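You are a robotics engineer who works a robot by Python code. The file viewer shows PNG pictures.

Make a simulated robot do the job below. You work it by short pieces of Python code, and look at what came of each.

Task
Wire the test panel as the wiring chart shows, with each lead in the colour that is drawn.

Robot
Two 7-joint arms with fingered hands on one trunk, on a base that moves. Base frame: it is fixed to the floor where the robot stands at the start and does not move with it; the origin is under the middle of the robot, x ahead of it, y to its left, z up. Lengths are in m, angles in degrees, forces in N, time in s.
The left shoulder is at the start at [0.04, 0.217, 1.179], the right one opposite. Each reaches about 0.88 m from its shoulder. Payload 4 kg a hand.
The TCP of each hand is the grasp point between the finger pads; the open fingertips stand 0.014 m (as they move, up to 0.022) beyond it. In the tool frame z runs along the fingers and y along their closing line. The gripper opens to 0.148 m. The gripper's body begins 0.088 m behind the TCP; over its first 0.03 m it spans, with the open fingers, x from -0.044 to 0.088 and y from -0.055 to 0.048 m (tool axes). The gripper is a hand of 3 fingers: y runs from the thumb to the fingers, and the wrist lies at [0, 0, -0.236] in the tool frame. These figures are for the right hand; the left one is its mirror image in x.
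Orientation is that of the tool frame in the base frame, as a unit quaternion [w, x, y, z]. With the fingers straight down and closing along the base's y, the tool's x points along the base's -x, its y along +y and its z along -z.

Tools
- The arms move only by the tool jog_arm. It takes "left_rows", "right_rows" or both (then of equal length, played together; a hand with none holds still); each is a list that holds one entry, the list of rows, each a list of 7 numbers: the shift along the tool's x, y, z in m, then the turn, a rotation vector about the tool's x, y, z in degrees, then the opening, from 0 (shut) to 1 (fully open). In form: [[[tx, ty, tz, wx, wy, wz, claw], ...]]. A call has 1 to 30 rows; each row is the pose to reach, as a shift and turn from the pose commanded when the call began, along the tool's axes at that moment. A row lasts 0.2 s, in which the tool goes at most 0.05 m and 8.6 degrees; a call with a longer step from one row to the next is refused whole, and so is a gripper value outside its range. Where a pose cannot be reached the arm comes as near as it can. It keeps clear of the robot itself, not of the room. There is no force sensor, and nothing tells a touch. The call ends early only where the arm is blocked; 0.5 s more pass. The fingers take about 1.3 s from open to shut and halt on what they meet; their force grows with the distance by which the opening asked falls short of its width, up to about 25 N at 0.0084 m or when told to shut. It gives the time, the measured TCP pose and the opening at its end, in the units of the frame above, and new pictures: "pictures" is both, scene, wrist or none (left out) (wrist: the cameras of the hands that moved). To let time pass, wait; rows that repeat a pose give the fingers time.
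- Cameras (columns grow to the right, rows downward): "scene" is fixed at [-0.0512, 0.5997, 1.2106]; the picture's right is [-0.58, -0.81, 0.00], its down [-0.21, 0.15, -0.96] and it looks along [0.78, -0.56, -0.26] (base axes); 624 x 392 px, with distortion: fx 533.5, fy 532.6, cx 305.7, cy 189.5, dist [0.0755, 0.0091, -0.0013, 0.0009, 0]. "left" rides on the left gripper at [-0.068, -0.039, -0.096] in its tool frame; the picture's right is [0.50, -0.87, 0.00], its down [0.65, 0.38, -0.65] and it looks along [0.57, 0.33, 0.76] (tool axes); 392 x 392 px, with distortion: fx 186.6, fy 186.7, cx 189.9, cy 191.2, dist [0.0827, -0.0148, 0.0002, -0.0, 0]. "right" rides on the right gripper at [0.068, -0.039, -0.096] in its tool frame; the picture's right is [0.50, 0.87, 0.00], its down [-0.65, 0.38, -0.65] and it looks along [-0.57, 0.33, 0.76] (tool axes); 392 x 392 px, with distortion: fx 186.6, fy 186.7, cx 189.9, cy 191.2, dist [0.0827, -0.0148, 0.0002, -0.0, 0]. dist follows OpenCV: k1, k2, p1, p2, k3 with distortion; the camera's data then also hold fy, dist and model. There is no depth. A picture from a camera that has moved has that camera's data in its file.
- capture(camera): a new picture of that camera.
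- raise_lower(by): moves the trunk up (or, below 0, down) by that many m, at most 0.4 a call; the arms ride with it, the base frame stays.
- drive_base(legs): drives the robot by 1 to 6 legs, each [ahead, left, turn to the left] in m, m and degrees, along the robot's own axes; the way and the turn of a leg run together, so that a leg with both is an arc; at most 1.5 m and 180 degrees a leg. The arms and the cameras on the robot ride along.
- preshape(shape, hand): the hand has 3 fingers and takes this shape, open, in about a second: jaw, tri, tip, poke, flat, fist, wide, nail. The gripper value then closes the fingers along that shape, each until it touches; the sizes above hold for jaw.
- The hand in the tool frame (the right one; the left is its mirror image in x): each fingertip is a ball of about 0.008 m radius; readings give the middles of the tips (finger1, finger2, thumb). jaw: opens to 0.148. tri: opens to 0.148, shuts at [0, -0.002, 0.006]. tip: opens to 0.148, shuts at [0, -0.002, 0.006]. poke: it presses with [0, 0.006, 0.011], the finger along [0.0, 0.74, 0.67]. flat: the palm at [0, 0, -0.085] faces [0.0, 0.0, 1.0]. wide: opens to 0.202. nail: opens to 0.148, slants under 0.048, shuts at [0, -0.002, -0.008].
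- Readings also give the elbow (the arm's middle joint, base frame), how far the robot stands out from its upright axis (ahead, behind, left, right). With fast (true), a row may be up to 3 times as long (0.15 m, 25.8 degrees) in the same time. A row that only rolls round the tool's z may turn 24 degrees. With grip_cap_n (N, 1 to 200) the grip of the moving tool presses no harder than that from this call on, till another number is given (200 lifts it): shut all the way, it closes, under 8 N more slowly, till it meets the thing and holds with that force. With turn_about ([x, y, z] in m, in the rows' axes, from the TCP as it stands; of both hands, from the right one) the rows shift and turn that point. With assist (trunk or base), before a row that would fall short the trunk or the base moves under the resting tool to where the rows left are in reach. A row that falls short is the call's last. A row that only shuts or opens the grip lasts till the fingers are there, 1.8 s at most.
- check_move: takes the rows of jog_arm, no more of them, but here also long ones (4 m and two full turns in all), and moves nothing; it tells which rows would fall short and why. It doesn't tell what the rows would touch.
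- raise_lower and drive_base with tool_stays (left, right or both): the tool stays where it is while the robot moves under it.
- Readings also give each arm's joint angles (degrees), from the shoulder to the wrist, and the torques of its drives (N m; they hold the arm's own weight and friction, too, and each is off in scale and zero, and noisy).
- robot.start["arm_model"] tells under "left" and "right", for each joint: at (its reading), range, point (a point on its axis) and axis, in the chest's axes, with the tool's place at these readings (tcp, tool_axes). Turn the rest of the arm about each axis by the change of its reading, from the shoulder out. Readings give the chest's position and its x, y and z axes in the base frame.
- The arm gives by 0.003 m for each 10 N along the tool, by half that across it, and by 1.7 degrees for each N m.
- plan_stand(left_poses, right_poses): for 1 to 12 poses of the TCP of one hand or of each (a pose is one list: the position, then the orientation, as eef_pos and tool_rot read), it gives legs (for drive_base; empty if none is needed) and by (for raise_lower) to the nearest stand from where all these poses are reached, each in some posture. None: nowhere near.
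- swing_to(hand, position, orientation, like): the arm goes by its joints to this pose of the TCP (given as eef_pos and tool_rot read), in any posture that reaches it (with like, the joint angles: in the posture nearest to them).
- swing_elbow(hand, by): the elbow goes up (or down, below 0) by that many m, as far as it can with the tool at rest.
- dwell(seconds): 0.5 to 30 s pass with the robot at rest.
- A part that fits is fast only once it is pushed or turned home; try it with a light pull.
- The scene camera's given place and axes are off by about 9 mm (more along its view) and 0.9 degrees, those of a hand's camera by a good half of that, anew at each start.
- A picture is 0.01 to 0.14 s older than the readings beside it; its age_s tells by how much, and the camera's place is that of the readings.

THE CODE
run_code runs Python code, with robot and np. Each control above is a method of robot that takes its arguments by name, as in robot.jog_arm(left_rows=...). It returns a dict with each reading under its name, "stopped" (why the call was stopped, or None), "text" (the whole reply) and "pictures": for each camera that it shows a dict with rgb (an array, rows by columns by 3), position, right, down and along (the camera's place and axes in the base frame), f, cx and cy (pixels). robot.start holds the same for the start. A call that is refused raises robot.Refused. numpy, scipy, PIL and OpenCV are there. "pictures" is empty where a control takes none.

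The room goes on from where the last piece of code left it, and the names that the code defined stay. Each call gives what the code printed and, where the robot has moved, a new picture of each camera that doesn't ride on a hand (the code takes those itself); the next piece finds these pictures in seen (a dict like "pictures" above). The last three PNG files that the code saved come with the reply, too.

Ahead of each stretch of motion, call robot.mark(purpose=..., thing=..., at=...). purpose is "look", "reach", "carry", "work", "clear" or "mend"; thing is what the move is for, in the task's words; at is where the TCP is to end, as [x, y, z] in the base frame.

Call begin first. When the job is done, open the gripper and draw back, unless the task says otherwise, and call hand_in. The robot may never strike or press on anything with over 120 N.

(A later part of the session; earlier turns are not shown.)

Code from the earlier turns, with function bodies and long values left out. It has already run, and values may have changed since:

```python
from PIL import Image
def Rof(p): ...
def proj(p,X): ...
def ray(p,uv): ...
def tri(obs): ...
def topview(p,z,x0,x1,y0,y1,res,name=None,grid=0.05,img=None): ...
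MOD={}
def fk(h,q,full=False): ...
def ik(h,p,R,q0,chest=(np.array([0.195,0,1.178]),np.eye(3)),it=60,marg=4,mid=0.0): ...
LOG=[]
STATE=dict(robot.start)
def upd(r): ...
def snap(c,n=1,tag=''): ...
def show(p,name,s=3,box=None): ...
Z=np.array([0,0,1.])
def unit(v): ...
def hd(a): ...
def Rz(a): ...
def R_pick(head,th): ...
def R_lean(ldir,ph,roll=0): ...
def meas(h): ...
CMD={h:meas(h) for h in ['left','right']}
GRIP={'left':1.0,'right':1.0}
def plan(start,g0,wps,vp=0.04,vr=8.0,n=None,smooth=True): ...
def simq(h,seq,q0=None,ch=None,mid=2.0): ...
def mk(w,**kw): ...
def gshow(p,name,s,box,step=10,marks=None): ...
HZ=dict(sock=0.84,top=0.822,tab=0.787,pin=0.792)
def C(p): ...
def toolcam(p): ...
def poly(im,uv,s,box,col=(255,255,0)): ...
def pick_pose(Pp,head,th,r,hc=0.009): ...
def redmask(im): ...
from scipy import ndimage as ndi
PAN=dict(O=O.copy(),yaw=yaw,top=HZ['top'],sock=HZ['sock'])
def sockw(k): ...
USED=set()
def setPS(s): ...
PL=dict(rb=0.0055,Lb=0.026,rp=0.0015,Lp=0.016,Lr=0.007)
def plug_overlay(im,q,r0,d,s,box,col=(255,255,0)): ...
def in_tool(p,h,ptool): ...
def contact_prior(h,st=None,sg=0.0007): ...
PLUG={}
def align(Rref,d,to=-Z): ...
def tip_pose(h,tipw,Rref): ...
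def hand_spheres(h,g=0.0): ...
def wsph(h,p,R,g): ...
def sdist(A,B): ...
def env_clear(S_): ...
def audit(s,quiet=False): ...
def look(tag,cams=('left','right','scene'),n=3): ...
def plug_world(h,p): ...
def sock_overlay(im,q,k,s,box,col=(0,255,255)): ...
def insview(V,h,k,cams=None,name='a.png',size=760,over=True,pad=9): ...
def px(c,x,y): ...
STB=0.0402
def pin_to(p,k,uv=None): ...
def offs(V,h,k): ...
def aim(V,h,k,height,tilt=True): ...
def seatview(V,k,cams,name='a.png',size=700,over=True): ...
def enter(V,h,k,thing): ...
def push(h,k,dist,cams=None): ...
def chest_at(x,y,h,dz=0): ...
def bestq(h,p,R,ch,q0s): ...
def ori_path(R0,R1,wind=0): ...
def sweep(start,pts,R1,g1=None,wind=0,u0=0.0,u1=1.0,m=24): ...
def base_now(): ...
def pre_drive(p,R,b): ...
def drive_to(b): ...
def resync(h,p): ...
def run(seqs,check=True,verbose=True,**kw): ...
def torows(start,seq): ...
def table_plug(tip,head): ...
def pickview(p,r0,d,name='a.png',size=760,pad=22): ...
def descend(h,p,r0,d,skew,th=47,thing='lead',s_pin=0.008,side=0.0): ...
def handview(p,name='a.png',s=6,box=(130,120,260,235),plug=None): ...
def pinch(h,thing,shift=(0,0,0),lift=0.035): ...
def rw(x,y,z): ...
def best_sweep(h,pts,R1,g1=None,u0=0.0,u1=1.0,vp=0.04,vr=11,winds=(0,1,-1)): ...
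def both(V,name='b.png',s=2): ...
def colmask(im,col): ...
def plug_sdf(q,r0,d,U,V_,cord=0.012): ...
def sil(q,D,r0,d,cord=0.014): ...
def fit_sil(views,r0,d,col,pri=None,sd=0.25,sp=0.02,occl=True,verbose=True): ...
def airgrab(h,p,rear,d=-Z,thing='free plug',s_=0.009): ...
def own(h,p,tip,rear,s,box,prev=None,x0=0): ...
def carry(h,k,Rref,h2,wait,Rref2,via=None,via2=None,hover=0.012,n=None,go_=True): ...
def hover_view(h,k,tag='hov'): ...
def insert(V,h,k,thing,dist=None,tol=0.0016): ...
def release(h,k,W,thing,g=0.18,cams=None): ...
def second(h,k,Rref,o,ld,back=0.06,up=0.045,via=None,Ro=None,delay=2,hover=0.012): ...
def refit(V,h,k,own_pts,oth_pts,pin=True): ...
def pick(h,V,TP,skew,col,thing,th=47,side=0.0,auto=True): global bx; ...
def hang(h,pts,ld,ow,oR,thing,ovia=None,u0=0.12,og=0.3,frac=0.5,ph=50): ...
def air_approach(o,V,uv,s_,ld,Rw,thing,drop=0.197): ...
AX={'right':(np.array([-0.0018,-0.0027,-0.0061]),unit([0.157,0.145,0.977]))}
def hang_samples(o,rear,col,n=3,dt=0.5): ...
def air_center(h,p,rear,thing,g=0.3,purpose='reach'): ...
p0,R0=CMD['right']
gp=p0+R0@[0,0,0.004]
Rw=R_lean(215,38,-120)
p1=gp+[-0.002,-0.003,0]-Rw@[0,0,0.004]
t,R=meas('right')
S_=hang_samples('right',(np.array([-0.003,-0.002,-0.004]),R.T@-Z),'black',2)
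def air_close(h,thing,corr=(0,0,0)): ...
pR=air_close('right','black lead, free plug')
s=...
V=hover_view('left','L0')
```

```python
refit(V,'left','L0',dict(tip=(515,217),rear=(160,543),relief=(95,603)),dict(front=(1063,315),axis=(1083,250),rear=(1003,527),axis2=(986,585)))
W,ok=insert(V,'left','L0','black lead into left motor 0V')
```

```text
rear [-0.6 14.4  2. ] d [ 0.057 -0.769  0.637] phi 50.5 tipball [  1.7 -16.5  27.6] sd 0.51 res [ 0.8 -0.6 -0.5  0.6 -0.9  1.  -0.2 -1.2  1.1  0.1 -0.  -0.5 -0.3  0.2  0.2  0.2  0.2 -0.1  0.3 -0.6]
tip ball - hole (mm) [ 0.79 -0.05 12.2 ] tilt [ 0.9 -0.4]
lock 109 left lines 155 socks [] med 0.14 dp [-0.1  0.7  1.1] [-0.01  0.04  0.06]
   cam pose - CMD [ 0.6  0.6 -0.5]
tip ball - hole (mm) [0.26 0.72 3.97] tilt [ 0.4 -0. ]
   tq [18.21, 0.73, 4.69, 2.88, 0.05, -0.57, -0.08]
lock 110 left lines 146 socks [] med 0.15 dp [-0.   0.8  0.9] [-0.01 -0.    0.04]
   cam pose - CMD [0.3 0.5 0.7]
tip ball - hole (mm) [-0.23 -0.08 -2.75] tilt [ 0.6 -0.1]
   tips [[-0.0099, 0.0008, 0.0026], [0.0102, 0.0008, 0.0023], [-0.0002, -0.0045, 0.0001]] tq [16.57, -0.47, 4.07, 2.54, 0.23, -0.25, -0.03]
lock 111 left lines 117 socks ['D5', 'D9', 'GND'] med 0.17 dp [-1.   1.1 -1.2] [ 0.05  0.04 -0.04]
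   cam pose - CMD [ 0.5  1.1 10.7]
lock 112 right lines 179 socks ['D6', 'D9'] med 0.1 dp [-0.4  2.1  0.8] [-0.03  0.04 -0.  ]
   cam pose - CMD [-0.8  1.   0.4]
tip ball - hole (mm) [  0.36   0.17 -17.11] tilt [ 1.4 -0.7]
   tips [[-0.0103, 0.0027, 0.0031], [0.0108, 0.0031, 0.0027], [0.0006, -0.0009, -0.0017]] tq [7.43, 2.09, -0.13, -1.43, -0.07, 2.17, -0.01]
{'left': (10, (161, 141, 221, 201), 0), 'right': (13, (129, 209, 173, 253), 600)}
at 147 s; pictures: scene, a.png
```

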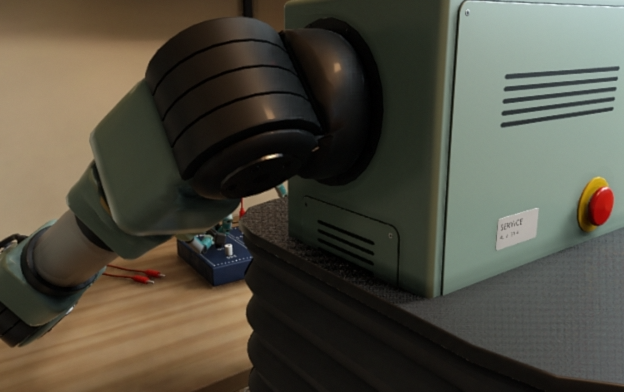

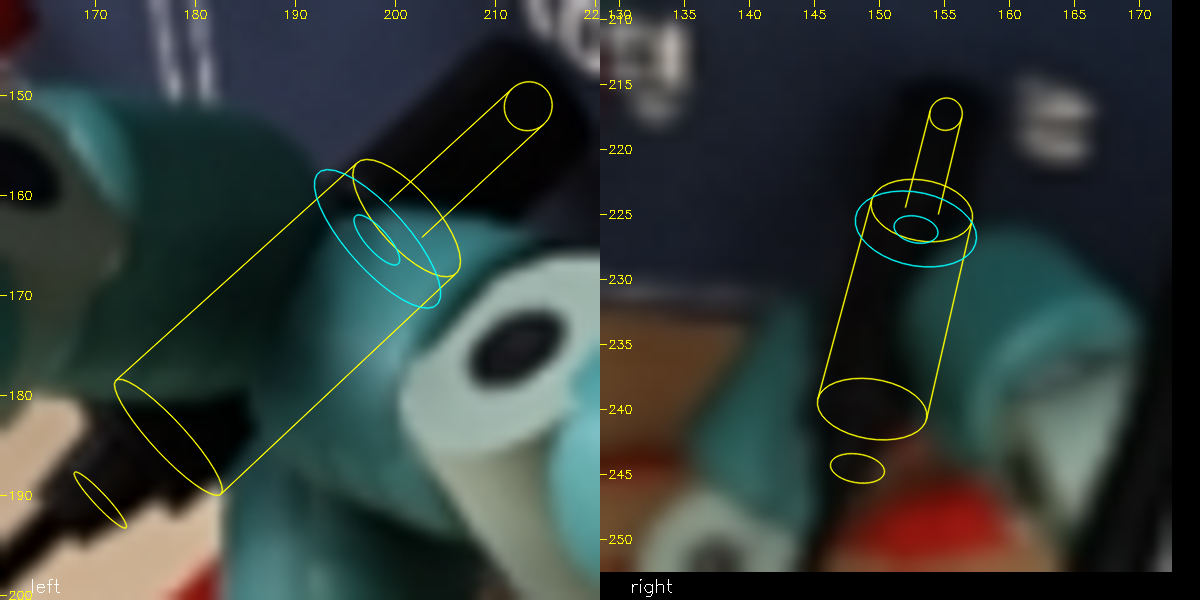

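```python
release('left','L0',W,'black lead in left motor 0V'); resync('right',W['right'])
s=second('right','S0L',R_lean(178,5,-120),'left',125,via=[[0.87,0.015,0.94]])
robot.mark(purpose='carry',thing='black lead to supply 0V (left)',at=list(s['right'][-1][0]))
run(s,verbose=False)
V=hover_view('right','S0L')
```

```text
lock 113 left lines 143 socks ['D5', 'D9', 'GND'] med 0.17 dp [-1.5  1.   0.1] [0.01 0.06 0.01]
   cam pose - CMD [-0.2  0.4 -1. ]
right roll 34 ik 0.0
rows 14 hand-hand 0.088 at 0 tcp sep max 0.208
  left env (0.0032, 'L0', 0) ik 0.0 [  47.   25.  -43.  103. -145.   80.  156.]
  right env (0.0119, 'S12L', 13) ik 0.0 [  92.   14. -106.   46. -108.   93.   65.]
lock 114 right lines 96 socks ['Lsig'] med 0.15 dp [-0.2  1.6 -0.8] [ 0.01 -0.03 -0.05]
   cam pose - CMD [ 1.3 -0.1 -2. ]
lock 115 left lines 149 socks ['Lsig', 'D6', '5V', 'GND'] med 0.13 dp [0.1 0.1 0.4] [0.02 0.05 0.02]
   cam pose - CMD [-0.1  0.4  0.6]
tip ball - hole (mm) [ 1.3  -0.01  9.98] tilt [-0.1  0.1]
{'right': (10, (155, 142, 221, 208), 0), 'left': (15, (101, 101, 147, 147), 700)}
at 153 s; pictures: scene, seat.png, a.png
```

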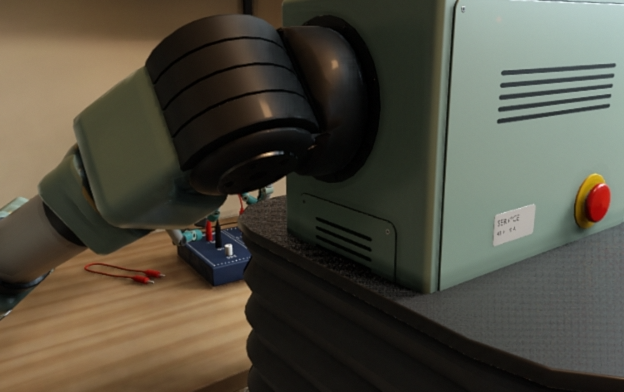

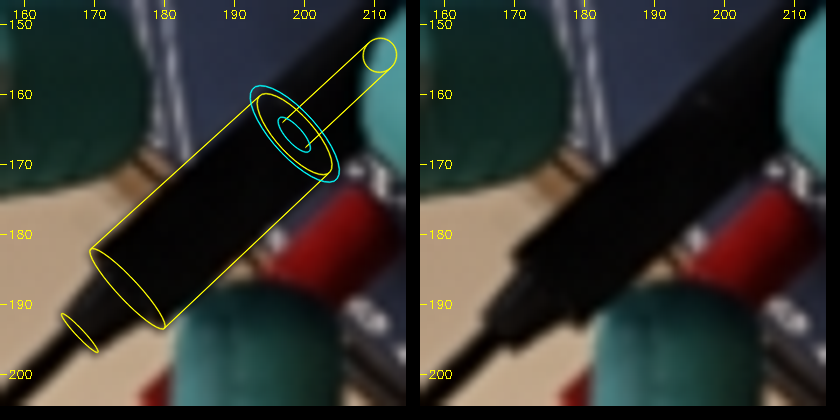

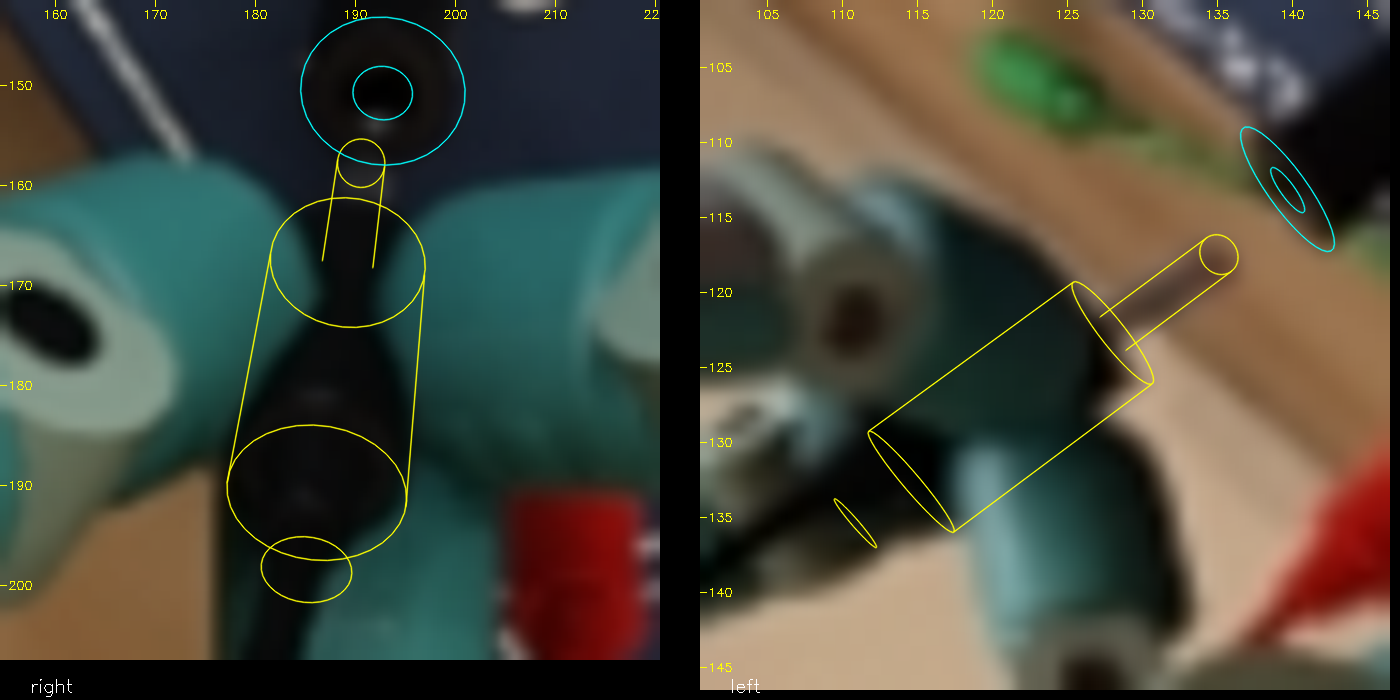

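```python
def bright(V,gm=0.55):
    out={}
    for c,p in V.items(): q=dict(p); q['rgb']=(255*np.clip(p['rgb']/255.*1.3,0,1)**gm).astype(np.uint8); out[c]=q
    return out
V=look('hov',('right','left'),n=8)
insview(bright(V),'right','S0L',['right','left'],size=700,over=False)
```

```text
lock 116 right lines 96 socks ['Lsig'] med 0.16 dp [-0.2  1.6 -0.8] [ 0.01 -0.03 -0.05]
   cam pose - CMD [ 1.3 -0.1 -2. ]
lock 117 left lines 151 socks ['Lsig', 'S0L', 'D6', '5V', 'GND'] med 0.12 dp [0.  0.1 0.5] [0.03 0.05 0.04]
   cam pose - CMD [-0.1  0.4  0.7]
{'right': (10, (155, 142, 221, 208), 0), 'left': (15, (101, 101, 147, 147), 700)}
at 153 s; pictures: a.png
```

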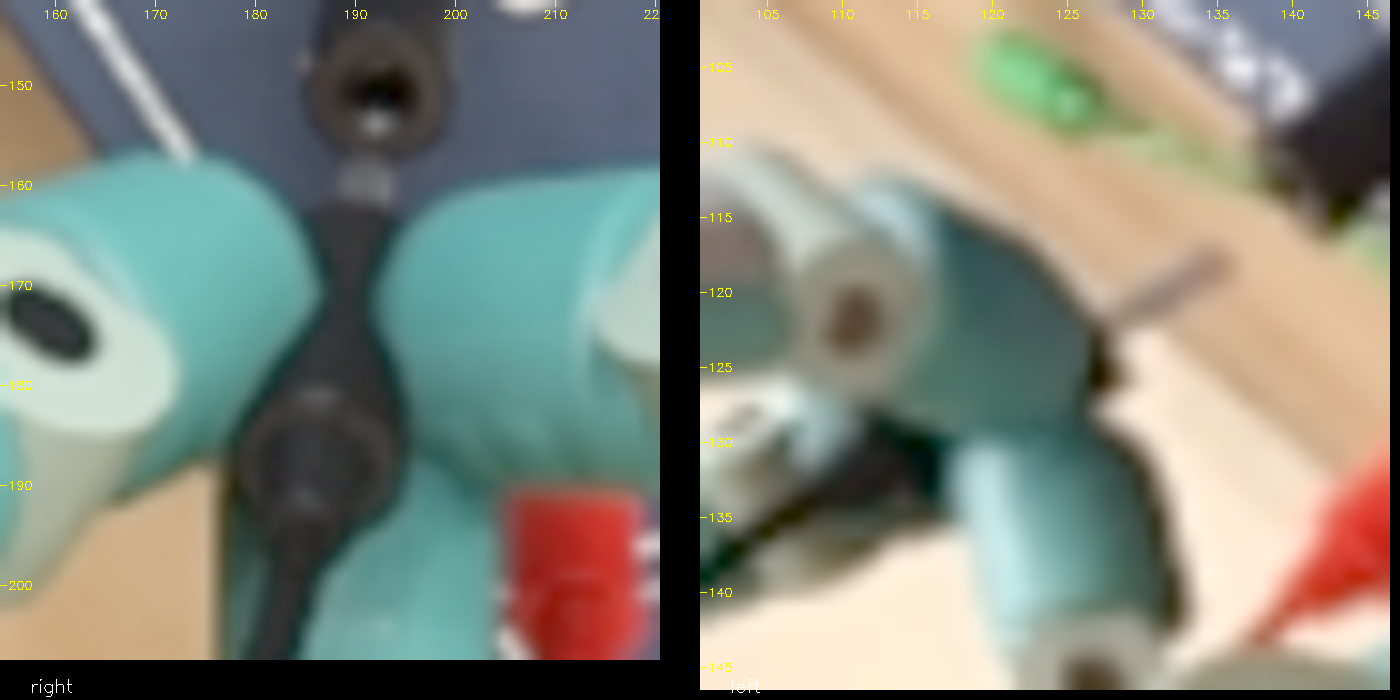

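```python
pin_to(V['right'],'S0L',px('right',379,90))
refit(V,'right','S0L',dict(tip=(367,172),rear=(317,465),relief=(306,527)),dict(tip=(1212,266),axis=(1120,319),axis2=(830,490)))
insview(bright(V),'right','S0L',['right','left'],size=600)
```

```text
right socket residual [0. 0.]
rear [ 3.  -4.1 -8.9] d [-0.02   0.111  0.994] phi 6.5 tipball [ 2.2  0.4 31.1] sd 0.44 res [-0.3  0.3 -0.  -0.1 -0.1  0.8  0.8 -1.1  0.1 -0.3 -1.4 -0.6 -1.2  0.9 -0.1  1.3 -0.7 -0.3]
tip ball - hole (mm) [ 0.99  0.95 10.8 ] tilt [2.1 4.7]
{'right': (9, (157, 142, 219, 204), 0), 'left': (12, (99, 99, 147, 147), 600)}
at 153 s; pictures: a.png
```

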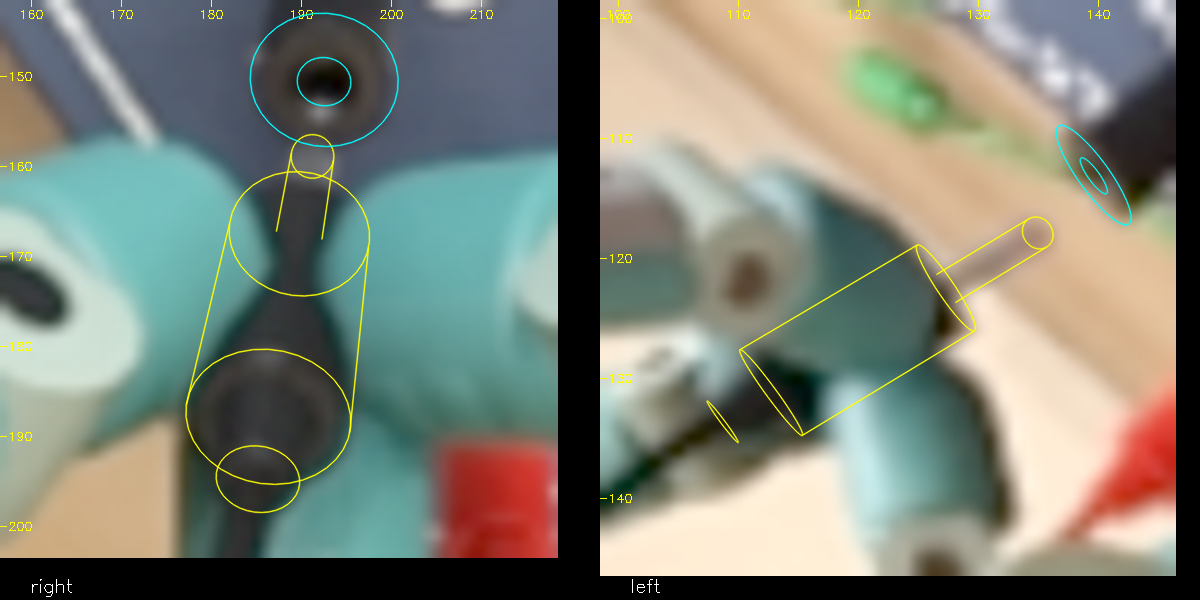

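```python
W,ok=insert(V,'right','S0L','black lead into supply 0V (left)')
insview(bright(W),'right','S0L',['right','left'],size=600)
```

```text
lock 118 right lines 95 socks ['Lsig'] med 0.16 dp [-1.2  1.3  0.3] [ 0.04 -0.01 -0.09]
   cam pose - CMD [ 1.4 -0.9 -1.2]
tip ball - hole (mm) [ 0.11 -1.07  4.21] tilt [-0.2  0. ]
   tq [27.38, -1.05, 3.96, -0.04, -0.19, -0.1, 0.23]
lock 119 right lines 89 socks ['Lsig'] med 0.16 dp [-0.1  0.5 -0.4] [ 0.04 -0.01 -0.12]
   cam pose - CMD [ 1.3 -0.6 -0.6]
tip ball - hole (mm) [-0.16  0.25 -3.34] tilt [-0.1 -0. ]
   tips [[0.0077, 0.0059, 0.0035], [-0.005, 0.0032, 0.0008], [0.0002, -0.0115, 0.0039]] tq [25.59, -1.97, 3.41, -0.12, 0.09, 0.04, 0.06]
lock 120 right lines 85 socks [] med 0.17 dp [ 0.  -0.3  0.5] [ 0.01 -0.01  0.02]
   cam pose - CMD [ 1.5 -0.2  8.5]
lock 121 left lines 154 socks ['Lsig', '5V'] med 0.14 dp [0.3 1.2 1.2] [0.01 0.1  0.05]
   cam pose - CMD [-1.4  0.9  1.6]
tip ball - hole (mm) [  0.2    0.69 -15.74] tilt [ 0.2 -0. ]
   tips [[0.0077, 0.0059, 0.0035], [-0.0049, 0.0026, -0.0008], [0.0006, -0.0111, 0.0038]] tq [13.02, -2.1, 1.2, 0.56, 0.77, -0.18, 0.09]
{'right': (11, (161, 150, 215, 204), 0), 'left': (15, (116, 96, 156, 136), 600)}
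{'right': (11, (161, 150, 215, 204), 0), 'left': (15, (116, 96, 156, 136), 600)}
at 157 s; pictures: scene, a.png
```

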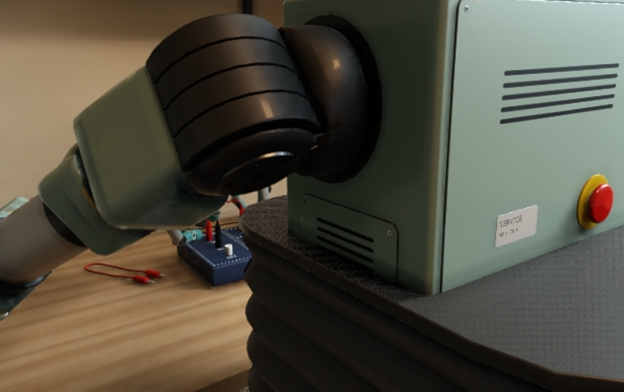

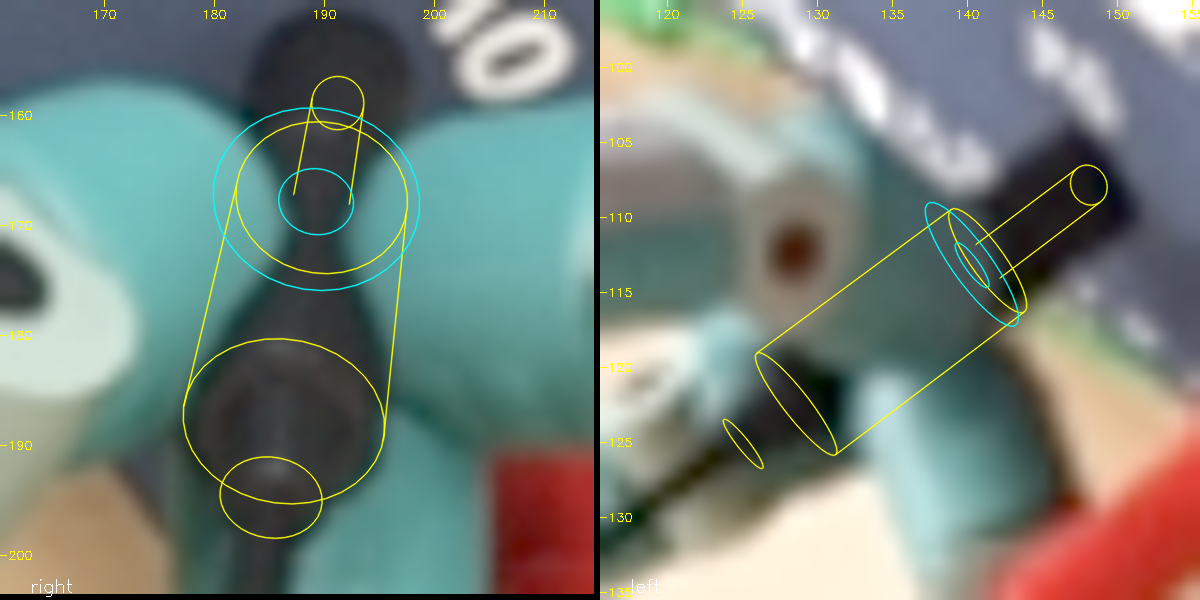

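```python
V=release('right','S0L',W,'black lead in supply 0V (left)',g=0.16,cams=('right','left')); resync('left',V['left'])
Image.fromarray(np.hstack([seatview(bright(V),'S0L',['left','right'],None,size=400),seatview(bright(V),'S0L',['left','right'],None,size=400,over=False)])).save('seat.png')
z=HZ['pin']
ims=[topview(C(LOG[i]),z,0.94,1.14,-0.06,0.2,0.0004) for i in (9,66)]+[topview(C(LOG[i]),z,0.94,1.14,-0.24,0.02,0.0004) for i in (46,56)]
Image.fromarray(np.vstack([np.hstack(ims[:2]),np.hstack(ims[2:])[:,:np.hstack(ims[:2]).shape[1]]])).save('a.png')
```

```text
lock 122 right lines 93 socks [] med 0.16 dp [0.1 0.8 0.4] [ 0.02 -0.01 -0.03]
   cam pose - CMD [ 1.2 -0.4 -2.2]
lock 123 left lines 149 socks ['Lsig', 'D6', '5V', 'GND'] med 0.15 dp [0.4 0.5 0.5] [ 0.08  0.04 -0.01]
   cam pose - CMD [-0.6  1.2  1.1]
at 159 s; pictures: scene, seat.png, a.png
```

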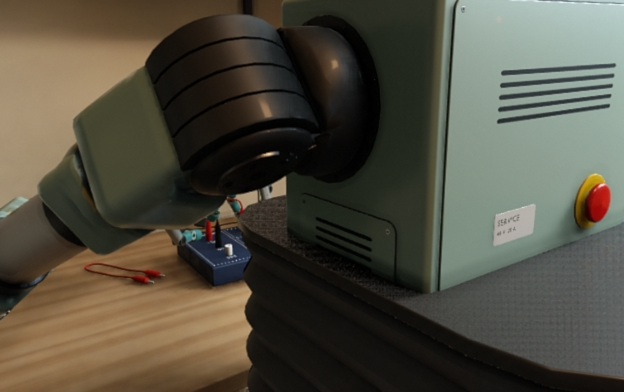

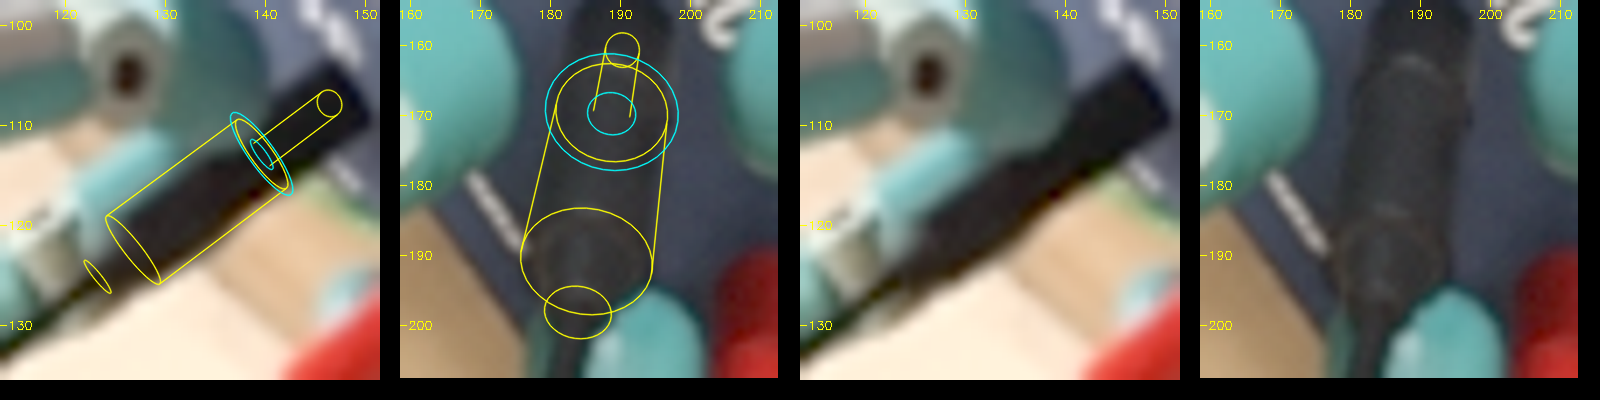

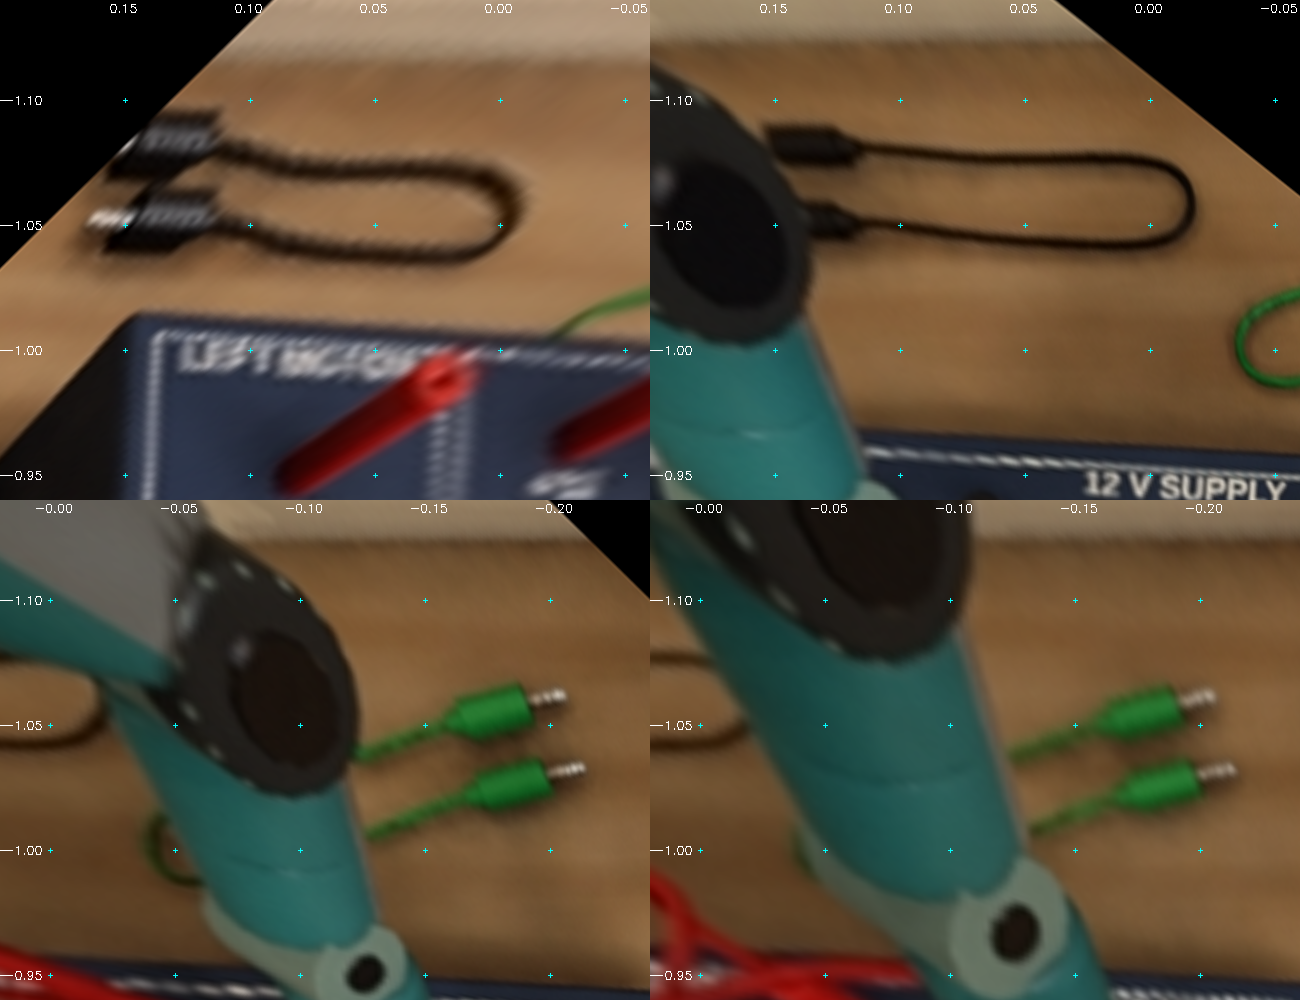

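```python
TP=table_plug((1.0527,0.165),88)
pg,Rg=pick_pose(TP[0]+0.008*TP[1],88-15,46,0.0178)
def hand_wall(h,p,R,g=0.13): S_=wsph(h,p,R,g); return round(1.122-(S_[:,0]+S_[:,3]).max(),3),env_clear(S_)
print(hand_wall('left',pg,Rg),hand_wall('right',pg,Rg))
rng=np.random.default_rng(0)
def allq(h,p,R,ch,n=14):
    out=[]
    for i in range(n):
        q0=np.array([70,30,-80,60,-120,70,0])+rng.normal(size=7)*[15,15,20,10,50,40,100]; q0=np.clip(q0,MOD[h]['rg'][:,0]+5,MOD[h]['rg'][:,1]-5)
        q,ep,er=ik(h,p,R,q0,ch,it=60,mid=3.0)
        if ep<0.002 and er<1 and not any(np.abs(q-x).max()<25 for x in out): out.append(q.round(0))
    return out
for b in [(0.225,-0.15,-45),(0.225,-0.2,-55),(0.225,-0.05,-55)]:
    ch=chest_at(*b,-0.05); print(b)
    for q in allq('left',pg,Rg,ch): print('  ',q,'elbow',(ch[0]+ch[1]@fk('left',q,True)[2][3]).round(2))
for sk in (-15,-22,-30):
    pg2,Rg2=pick_pose(TP[0]+0.008*TP[1],88+sk,46,0.0178); ch=chest_at(0.225,0.05,45,-0.05); print(sk,hand_wall('right',pg2,Rg2),[(q,(ch[0]+ch[1]@fk('right',q,True)[2][3]).round(2)) for q in allq('right',pg2,Rg2,ch,5)])
```

```text
(np.float64(0.031), {'tab': 0.0013, 'wall': 0.0244, 'panel': 0.0377}) (np.float64(-0.003), {'tab': 0.0013, 'wall': -0.0098, 'panel': 0.0377})
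(0.225, -0.15, -45)
   [  78.   63. -106.   48. -152.   98.   84.] elbow [0.76 0.07 1.08]
   [  91.   59. -137.   48. -129.   87.   92.] elbow [0.77 0.04 1.11]
   [  71.   64.  -91.   48.   83. -103.  -37.] elbow [0.76 0.07 1.07]
(0.225, -0.2, -55)
   [  33.   82.  -53.   55. -160.   98.   80.] elbow [0.75 0.05 1.08]
   [  79.   83. -113.   55. -145.   89.   88.] elbow [0.76 0.04 1.1 ]
   [  54.   83.  -82.   55. -152.   94.   84.] elbow [0.76 0.05 1.09]
   [ 100.   81. -142.   55.   93.  -84.  -40.] elbow [0.76 0.03 1.12]
(0.225, -0.05, -55)
   [  85.   68. -118.   55. -146.  102.   92.] elbow [0.79 0.1  1.1 ]
-15 (np.float64(-0.003), {'tab': 0.0013, 'wall': -0.0098, 'panel': 0.0377}) [(array([ 71.,  59., -89.,  46., -57.,  52., -79.]), array([ 0.76, -0.14,  1.06])), (array([ 58.,  57., -57.,  46., -84.,  61., -75.]), array([ 0.75, -0.14,  1.03]))]
-22 (np.float64(0.006), {'tab': 0.0013, 'wall': -0.0015, 'panel': 0.0339}) [(array([ 62.,  61., -71.,  56., -78.,  47., -58.]), array([ 0.75, -0.16,  1.04]))]
-30 (np.float64(0.016), {'tab': 0.0013, 'wall': 0.0088, 'panel': 0.0305}) [(array([ 56.,  63., -62.,  64., -96.,  43., -36.]), array([ 0.74, -0.18,  1.04])), (array([ 70.,  64., -87.,  64., -79.,  33., -36.]), array([ 0.75, -0.17,  1.07]))]
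at 159 s; pictures: none, as the robot has not moved
```

```python
def wallpt(p,uv,x=1.122):
    d=ray(p,uv); return p['position']+d*((x-p['position'][0])/d[:,0])[:,None]
def drawline(im,q,a,b,s,col):
    X=np.linspace(a,b,60); c=(X-q['position'])@Rof(q); ok=(c[:,2]>0.02)&(np.hypot(c[:,0],c[:,1])<1.5*c[:,2])
    if ok.sum()>1: poly(im,proj(q,X[ok]),s,np.zeros(2),col)
print(wallpt(C(LOG[8]),[(248,34),(248,0)]),wallpt(C(LOG[25]),[(40,158),(12,175),(150,270),(121,303)]))
ims=[]
for i in (25,84):
    q=C(LOG[i]); im=gshow(bright({'a':LOG[i]},0.7)['a'],None,2,(0,0,392,392),step=20)
    for zz,xx,col in [(1.35,1.122,(255,255,0)),(1.35,0.9,(0,255,255)),(1.45,1.122,(255,0,255)),(1.45,0.9,(0,255,0))]: drawline(im,q,[xx,-1,zz],[xx,0.8,zz],2,col)
    ims.append(im)
Image.fromarray(np.hstack(ims)).save('a.png')
```

```text
[[ 1.122  -0.0801  1.2513]
 [ 1.122  -0.0837  1.3278]] [[ 1.122  -0.9138  1.251 ]
 [ 1.122  -0.9398  1.3868]
 [ 1.122  -0.0793  1.2555]
 [ 1.122  -0.0848  1.3639]]
at 159 s; pictures: a.png
```

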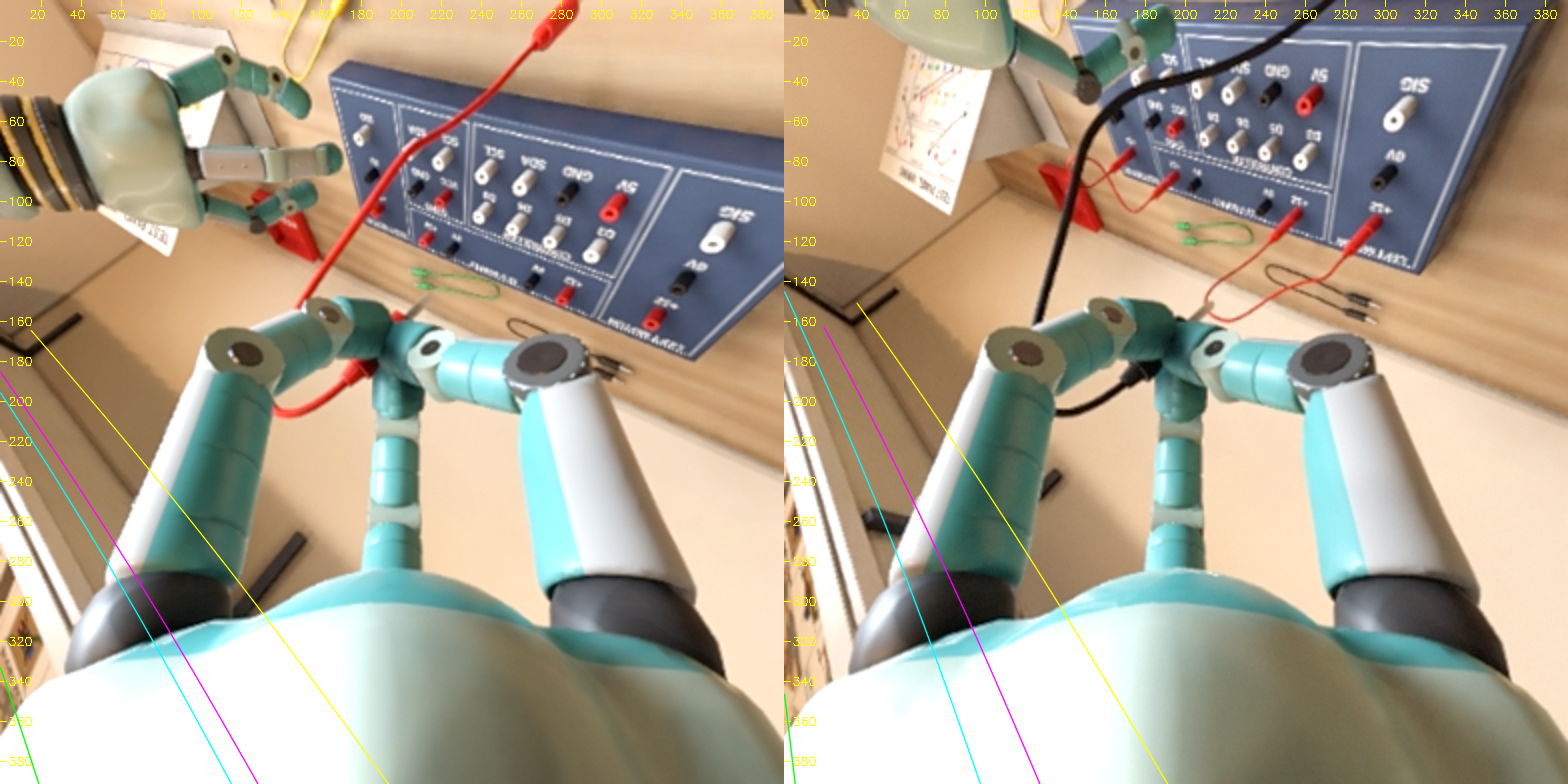

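```python
p0,R0=CMD['right']; pl0=CMD['left'][0]
wr=best_sweep('right',[p0+[-0.006,-0.003,0.04],p0+[-0.06,-0.02,0.11],rw(0.50,-0.13,1.0)],R_lean(215,38,-120),0.3,0.3,1.0)
wl=best_sweep('left',[pl0+[-0.03,0.05,0.06],rw(0.48,0.38,1.08)],R_pick(118,40),0.2,0.15,1.0)
s={'left':plan(CMD['left'],0.2,wl,vr=8.3),'right':plan(CMD['right'],GRIP['right'],wr,vp=0.022)}; audit(s)
# dry run of the reach from the new stand
b2=(0.225,-0.15,-45); ch=chest_at(*b2,STATE['chest position'][2]-1.178); qs,_=simq('left',s['left'])
c,hb=base_now(); D=Rz(b2[2]-hb); st=(np.array([b2[0],b2[1],0])+D@(s['left'][-1][0]-c),D@s['left'][-1][1]); print(st[0])
ph=pg+[0,0,0.045]-0.035*hd(73)
w=sweep(st,[[0.97,-0.02,1.08],[1.035,0.075,1.02],ph],Rg,0.2); sq=plan(st,0.2,w); q,e=simq('left',sq,qs[-1],ch); print(e,q[::3].round(0),q[-1].round(0))
```

```text
right roll -35 ik 0.0
left roll 10 ik 0.0
rows 15 hand-hand 0.144 at 0 tcp sep max 0.517
  left env (0.0628, 'panel', 0) ik 0.0 [ 125.   29. -138.   84. -121.  133.  106.]
  right env (-0.0004, 'S12L', 1) ik 0.0 [  92.   51.  -90.  129. -137.   75.   89.]
[ 0.8331 -0.2207  1.08  ]
0.38753149596255504 [[ 126.   31. -139.   85. -121.  131.  105.]
 [ 129.   43. -143.   84. -133.  132.   94.]
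 [ 128.   54. -143.   77. -144.  130.   81.]
 [ 118.   61. -138.   65. -147.  117.   78.]
 [  97.   62. -127.   58. -145.  104.   87.]] [  87.   60. -122.   53. -143.   98.   90.]
at 159 s; pictures: none, as the robot has not moved
```

```python
def sweep(start,pts,R1,g1=None,wind=0,u0=0.0,u1=1.0,m=24,g0=None):
    P_=np.array([start[0]]+[np.array(x,float) for x in pts]); L_=np.r_[0,np.cumsum(np.linalg.norm(np.diff(P_,axis=0),axis=1)+1e-6)]; L_/=L_[-1]
    f,al=ori_path(start[1],R1,wind); us=sorted(set(np.round(np.r_[np.linspace(0,1,m+1)[1:],L_[1:]],6))); out=[]
    for u in us:
        v=np.clip((u-u0)/(u1-u0),0,1); out.append((np.array([np.interp(u,L_,P_[:,i]) for i in range(3)]),f(v),g1 if g0 is None or g1 is None else g0+(g1-g0)*v))
    return out
def best_sweep(h,pts,R1,g1=None,u0=0.0,u1=1.0,vp=0.04,vr=11,winds=(0,1,-1)):
    best=None
    for wind in winds:
        al=ori_path(CMD[h][1],R1,wind)[1]
        if abs(al)>330: continue
        w=sweep(CMD[h],pts,R1,g1,wind,u0,u1,g0=GRIP[h]); s=plan(CMD[h],GRIP[h],w,vp=vp,vr=vr); q,e=simq(h,s); c=e*10+abs(al)
        if best is None or c<best[0]: best=(c,w,al,e)
    print(h,'roll',round(best[2]),'ik',round(best[3],1)); return best[1]
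wr=best_sweep('right',[p0+[-0.002,0,0.045],p0+[-0.06,-0.02,0.11],rw(0.50,-0.13,1.0)],R_lean(215,38,-120),0.3,0.3,1.0)
s={'left':plan(CMD['left'],0.2,wl,vr=8.3),'right':plan(CMD['right'],GRIP['right'],wr,vp=0.022)}; audit(s)
robot.mark(purpose='reach',thing='black lead behind the panel',at=list(ph))
run(s,verbose=False)
def drive_to(b):
    c,h=base_now(); d=np.array([b[0],b[1],0])-c; th=np.radians(b[2]-h); loc=Rz(h+(b[2]-h)/2).T@d
    k=1 if abs(th)<1e-4 else (th/2)/np.sin(th/2)
    leg=[float(loc[0]*k),float(loc[1]*k),float(b[2]-h)]
    # the arc must not swing the base toward the bench
    xs=[(c+Rz(h+np.degrees(th*u/2))@np.array([leg[0],leg[1],0])*u*np.sinc(th*u/2/np.pi))[0] for u in np.linspace(0,1,11)]
    if max(xs)>0.246: 
        print('arc bulges to',max(xs)); raise RuntimeError('arc')
    r=upd(robot.drive_base(legs=[leg])); c2,h2=base_now(); D=Rz(h2-h)
    print('drive',np.round(leg,3),'->',STATE['robot x, y, heading'],r['stopped'])
    for hh in CMD:
        p,R=CMD[hh]; pm,Rm=meas(hh); pp=c2+D@(p-c); CMD[hh]=((pm+pp)/2,Rm)
    return r
drive_to(b2)
V=look('turned',('left','right'),n=1); both(V)
```

```text
right roll -35 ik 0.0
rows 15 hand-hand 0.145 at 0 tcp sep max 0.517
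  left env (0.0628, 'panel', 0) ik 0.0 [ 125.   29. -138.   84. -121.  133.  106.]
  right env (-0.0002, 'S12L', 0) ik 0.0 [  92.   51.  -90.  129. -137.   75.   88.]
arc bulges to 0.26600242910241106
Traceback (most recent call last):
  File "code86", line 33, in <module>
    drive_to(b2)
    ~~~~~~~~^^^^
  File "code86", line 27, in drive_to
    print('arc bulges to',max(xs)); raise RuntimeError('arc')
                                    ^^^^^^^^^^^^^^^^^^^^^^^^^
RuntimeError: arc
at 163 s; pictures: scene
```

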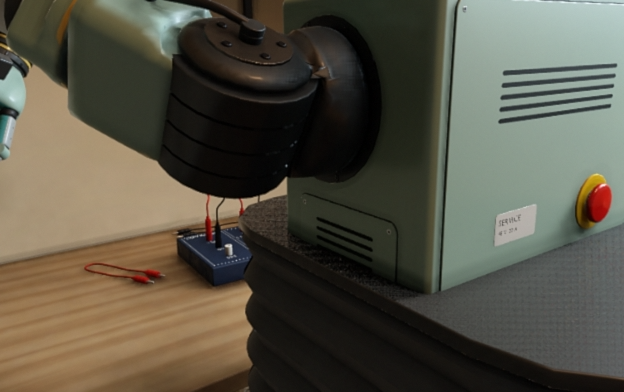

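```python
def drive_to(b):
    c,h=base_now(); tgt=np.array([b[0],b[1],0])
    for n in (1,2,3,4,5):
        legs=[];xs=[]; dh=(b[2]-h)/n; th=np.radians(dh); k=1 if abs(th)<1e-4 else (th/2)/np.sin(th/2)
        for i in range(n):
            hi=h+dh*i; ci=c+(tgt-c)*i/n; loc=Rz(hi+dh/2).T@(tgt-c)/n*k; legs.append([float(loc[0]),float(loc[1]),float(dh)])
            xs+=[(ci+Rz(hi+dh*u/2)@loc*u*np.sinc(th*u/2/np.pi))[0] for u in np.linspace(0,1,11)]
        if max(xs)<=max(0.242,c[0]+0.002): break
    r=upd(robot.drive_base(legs=legs)); c2,h2=base_now(); D=Rz(h2-h)
    print('drive',len(legs),'legs ->',STATE['robot x, y, heading'],r['stopped'])
    for hh in CMD:
        p,R=CMD[hh]; pm,Rm=meas(hh); pp=c2+D@(p-c); CMD[hh]=((pm+pp)/2,Rm)
    return r
drive_to(b2)
V=look('turned',('left','right'),n=1); both(V)
```

```text
drive 3 legs -> [0.2273, -0.1535, -44.5] None
lock 124 left lines 306 socks ['Rsig', 'S0R', 'D5', 'D6', 'D9', 'SCL', 'gSCL', 'gSDA'] med 0.06 dp [ 0.4 -0.   0.3] [ 0.02 -0.07 -0.09]
   cam pose - CMD [-2.6 -1.9 -0.1]
lock 125 right lines 0 socks ['Rsig', 'D3', 'D5', 'D9', 'gG', 'gSDA'] med 0.41 dp [-0.3  0.  -0.3] [-0.04  0.04  0.09]
   cam pose - CMD [-2.7  0.2 -0.3]
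at 167 s; pictures: scene, b.png
```

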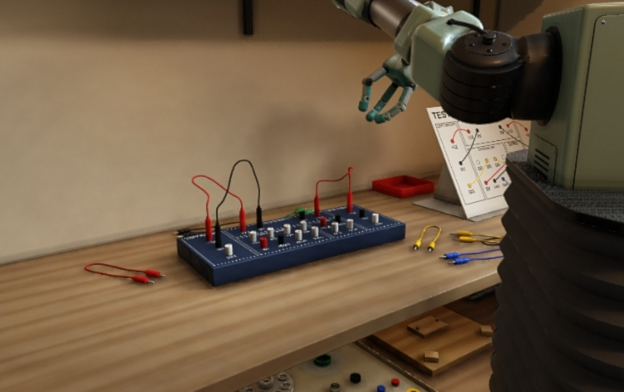

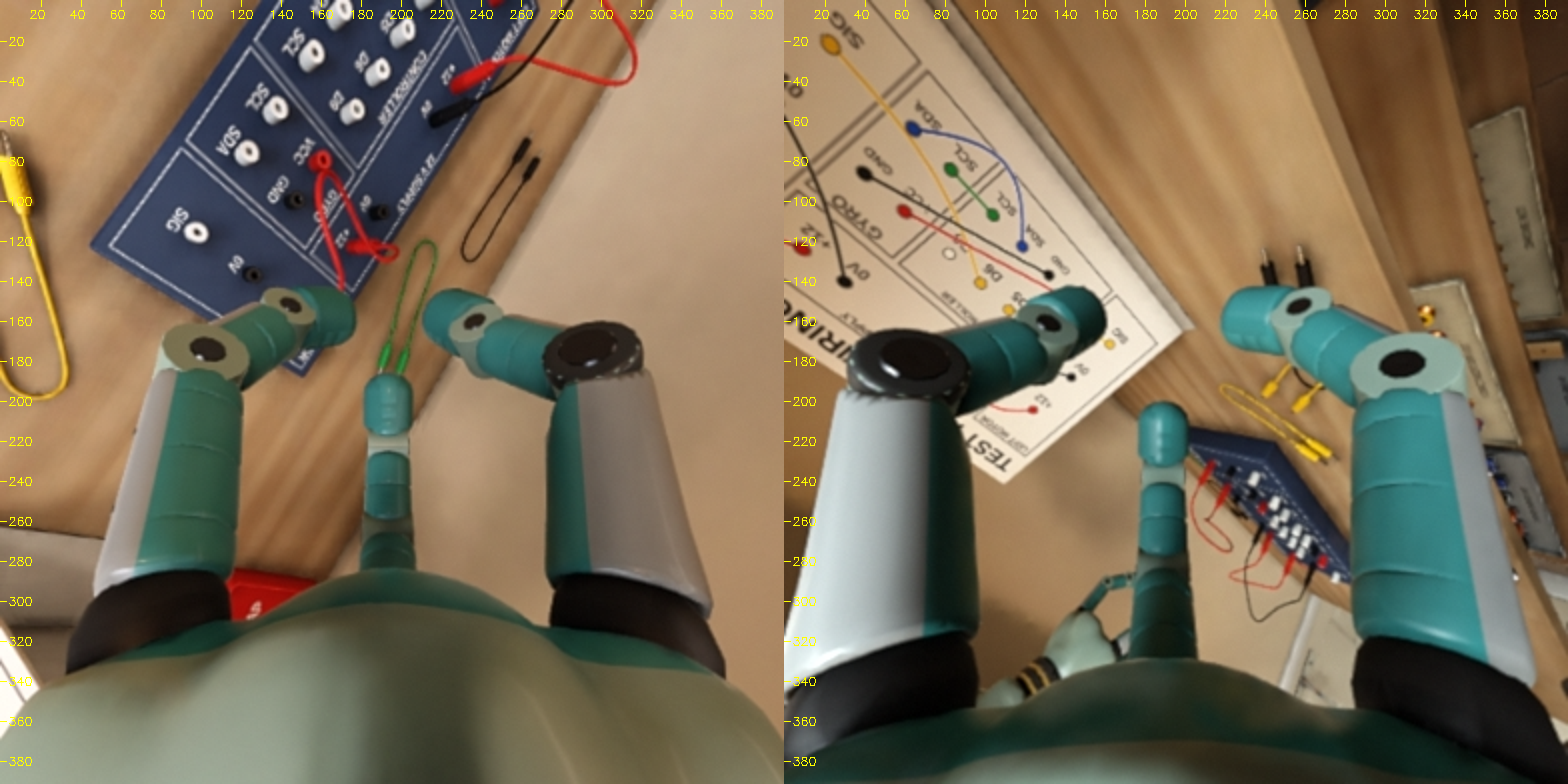

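```python
ps=snap('scene',3,'turned')
def cord_points(views,col,box,step=0.003,thr=0.35):
    g=[np.arange(a,b,step) for a,b in box]; X=np.array(np.meshgrid(*g,indexing='ij')).reshape(3,-1).T; sc=np.ones(len(X))
    for q in views:
        m=ndi.maximum_filter(colmask(q['rgb'],col) if col!='redlo' else np.clip((redmask(q['rgb'])-0.36)/0.15,0,1),2); uv=proj(q,X); sc=np.minimum(sc,ndi.map_coordinates(m,[uv[:,1],uv[:,0]],order=1))
    return X[sc>thr]
Xr=cord_points([C(ps),C(V['left']),C(V['right'])],'redlo',[(0.85,1.06),(0.0,0.24),(0.89,1.03)])
print(len(Xr)); print(Xr[np.argsort(-Xr[:,0])[:60:6]])
print(tri([(C(ps),np.array([193.,180])),(C(V['left']),np.array([314.,38])),(C(V['right']),np.array([224.,287]))]))
S_=wsph('left',pg,Rg,0.13); print('camera at pick',S_[-2:],'wrist',S_[-3])
Image.fromarray(np.hstack([gshow(ps,None,5,(170,145,290,265)),gshow(V['left'],None,5,(205,0,325,120))])).save('a.png')
```

```text
2
[[0.91  0.069 0.89 ]]
(array([1.0079, 0.1358, 0.9431]), [array([-0.2, -0.4]), array([-0.4, -0.7]), array([-0.2, -0.2])])
camera at pick [[0.9727 0.1058 0.9213 0.022 ]
 [0.9839 0.0808 0.9273 0.02  ]] wrist [ 1.0025 -0.0294  0.9836  0.05  ]
at 167 s; pictures: a.png
```

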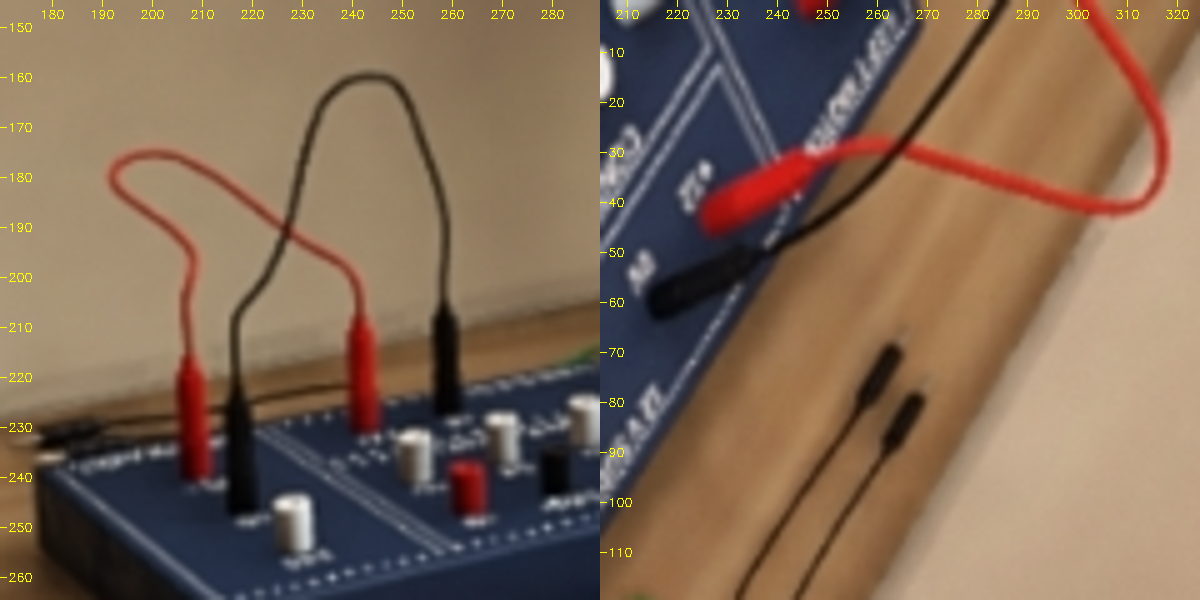

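```python
import time
print(V.keys(), {k:v['id'] for k,v in V.items()}, len(LOG))
both(V,'b.png',2)
ps=snap('scene',2,'now'); show(ps,'s.png',2)
print(STATE['robot x, y, heading'], CMD, GRIP)
print(PL, STB, AX, PLUG, USED, PAN)
print(pg,ph,b2)
```

```text
dict_keys(['left', 'right']) {'left': 124, 'right': 125} 127
[0.2273, -0.1535, -44.5] {'left': (array([ 0.8349, -0.2208,  1.0796]), array([[ 0.9582, -0.2198,  0.1831],
       [-0.2861, -0.7345,  0.6153],
       [-0.0008, -0.642 , -0.7667]])), 'right': (array([ 0.4899, -0.5964,  1.0007]), array([[-0.7561, -0.2441,  0.6072],
       [-0.3813,  0.9184, -0.1056],
       [-0.5319, -0.3114, -0.7875]]))} {'left': 0.2, 'right': 0.3}
{'rb': 0.0058, 'Lb': 0.026, 'rp': 0.0019, 'Lp': 0.016, 'Lr': 0.007} 0.0402 {'right': (array([-0.0018, -0.0027, -0.0061]), array([0.157 , 0.145 , 0.9769])), 'left': (array([ 0.0018, -0.0027, -0.0061]), array([-0.157 ,  0.145 ,  0.9769]))} {'left': (array([-0.0006,  0.0144,  0.002 ]), array([ 0.0572, -0.7691,  0.6366])), 'right': (array([ 0.003 , -0.0041, -0.0089]), array([-0.0195,  0.1107,  0.9937]))} {'R12', 'S0L', 'S12L', 'S12R', 'L12', 'L0'} {'O': array([ 0.7956, -0.0175,  0.    ]), 'yaw': np.float64(-3.3543301545600777), 'top': np.float64(0.8394272966450982), 'sock': np.float64(0.8574450613411049)}
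[1.0521 0.1329 0.8196] [1.0419 0.0995 0.8646] (0.225, -0.15, -45)
at 167 s; pictures: b.png, s.png
```

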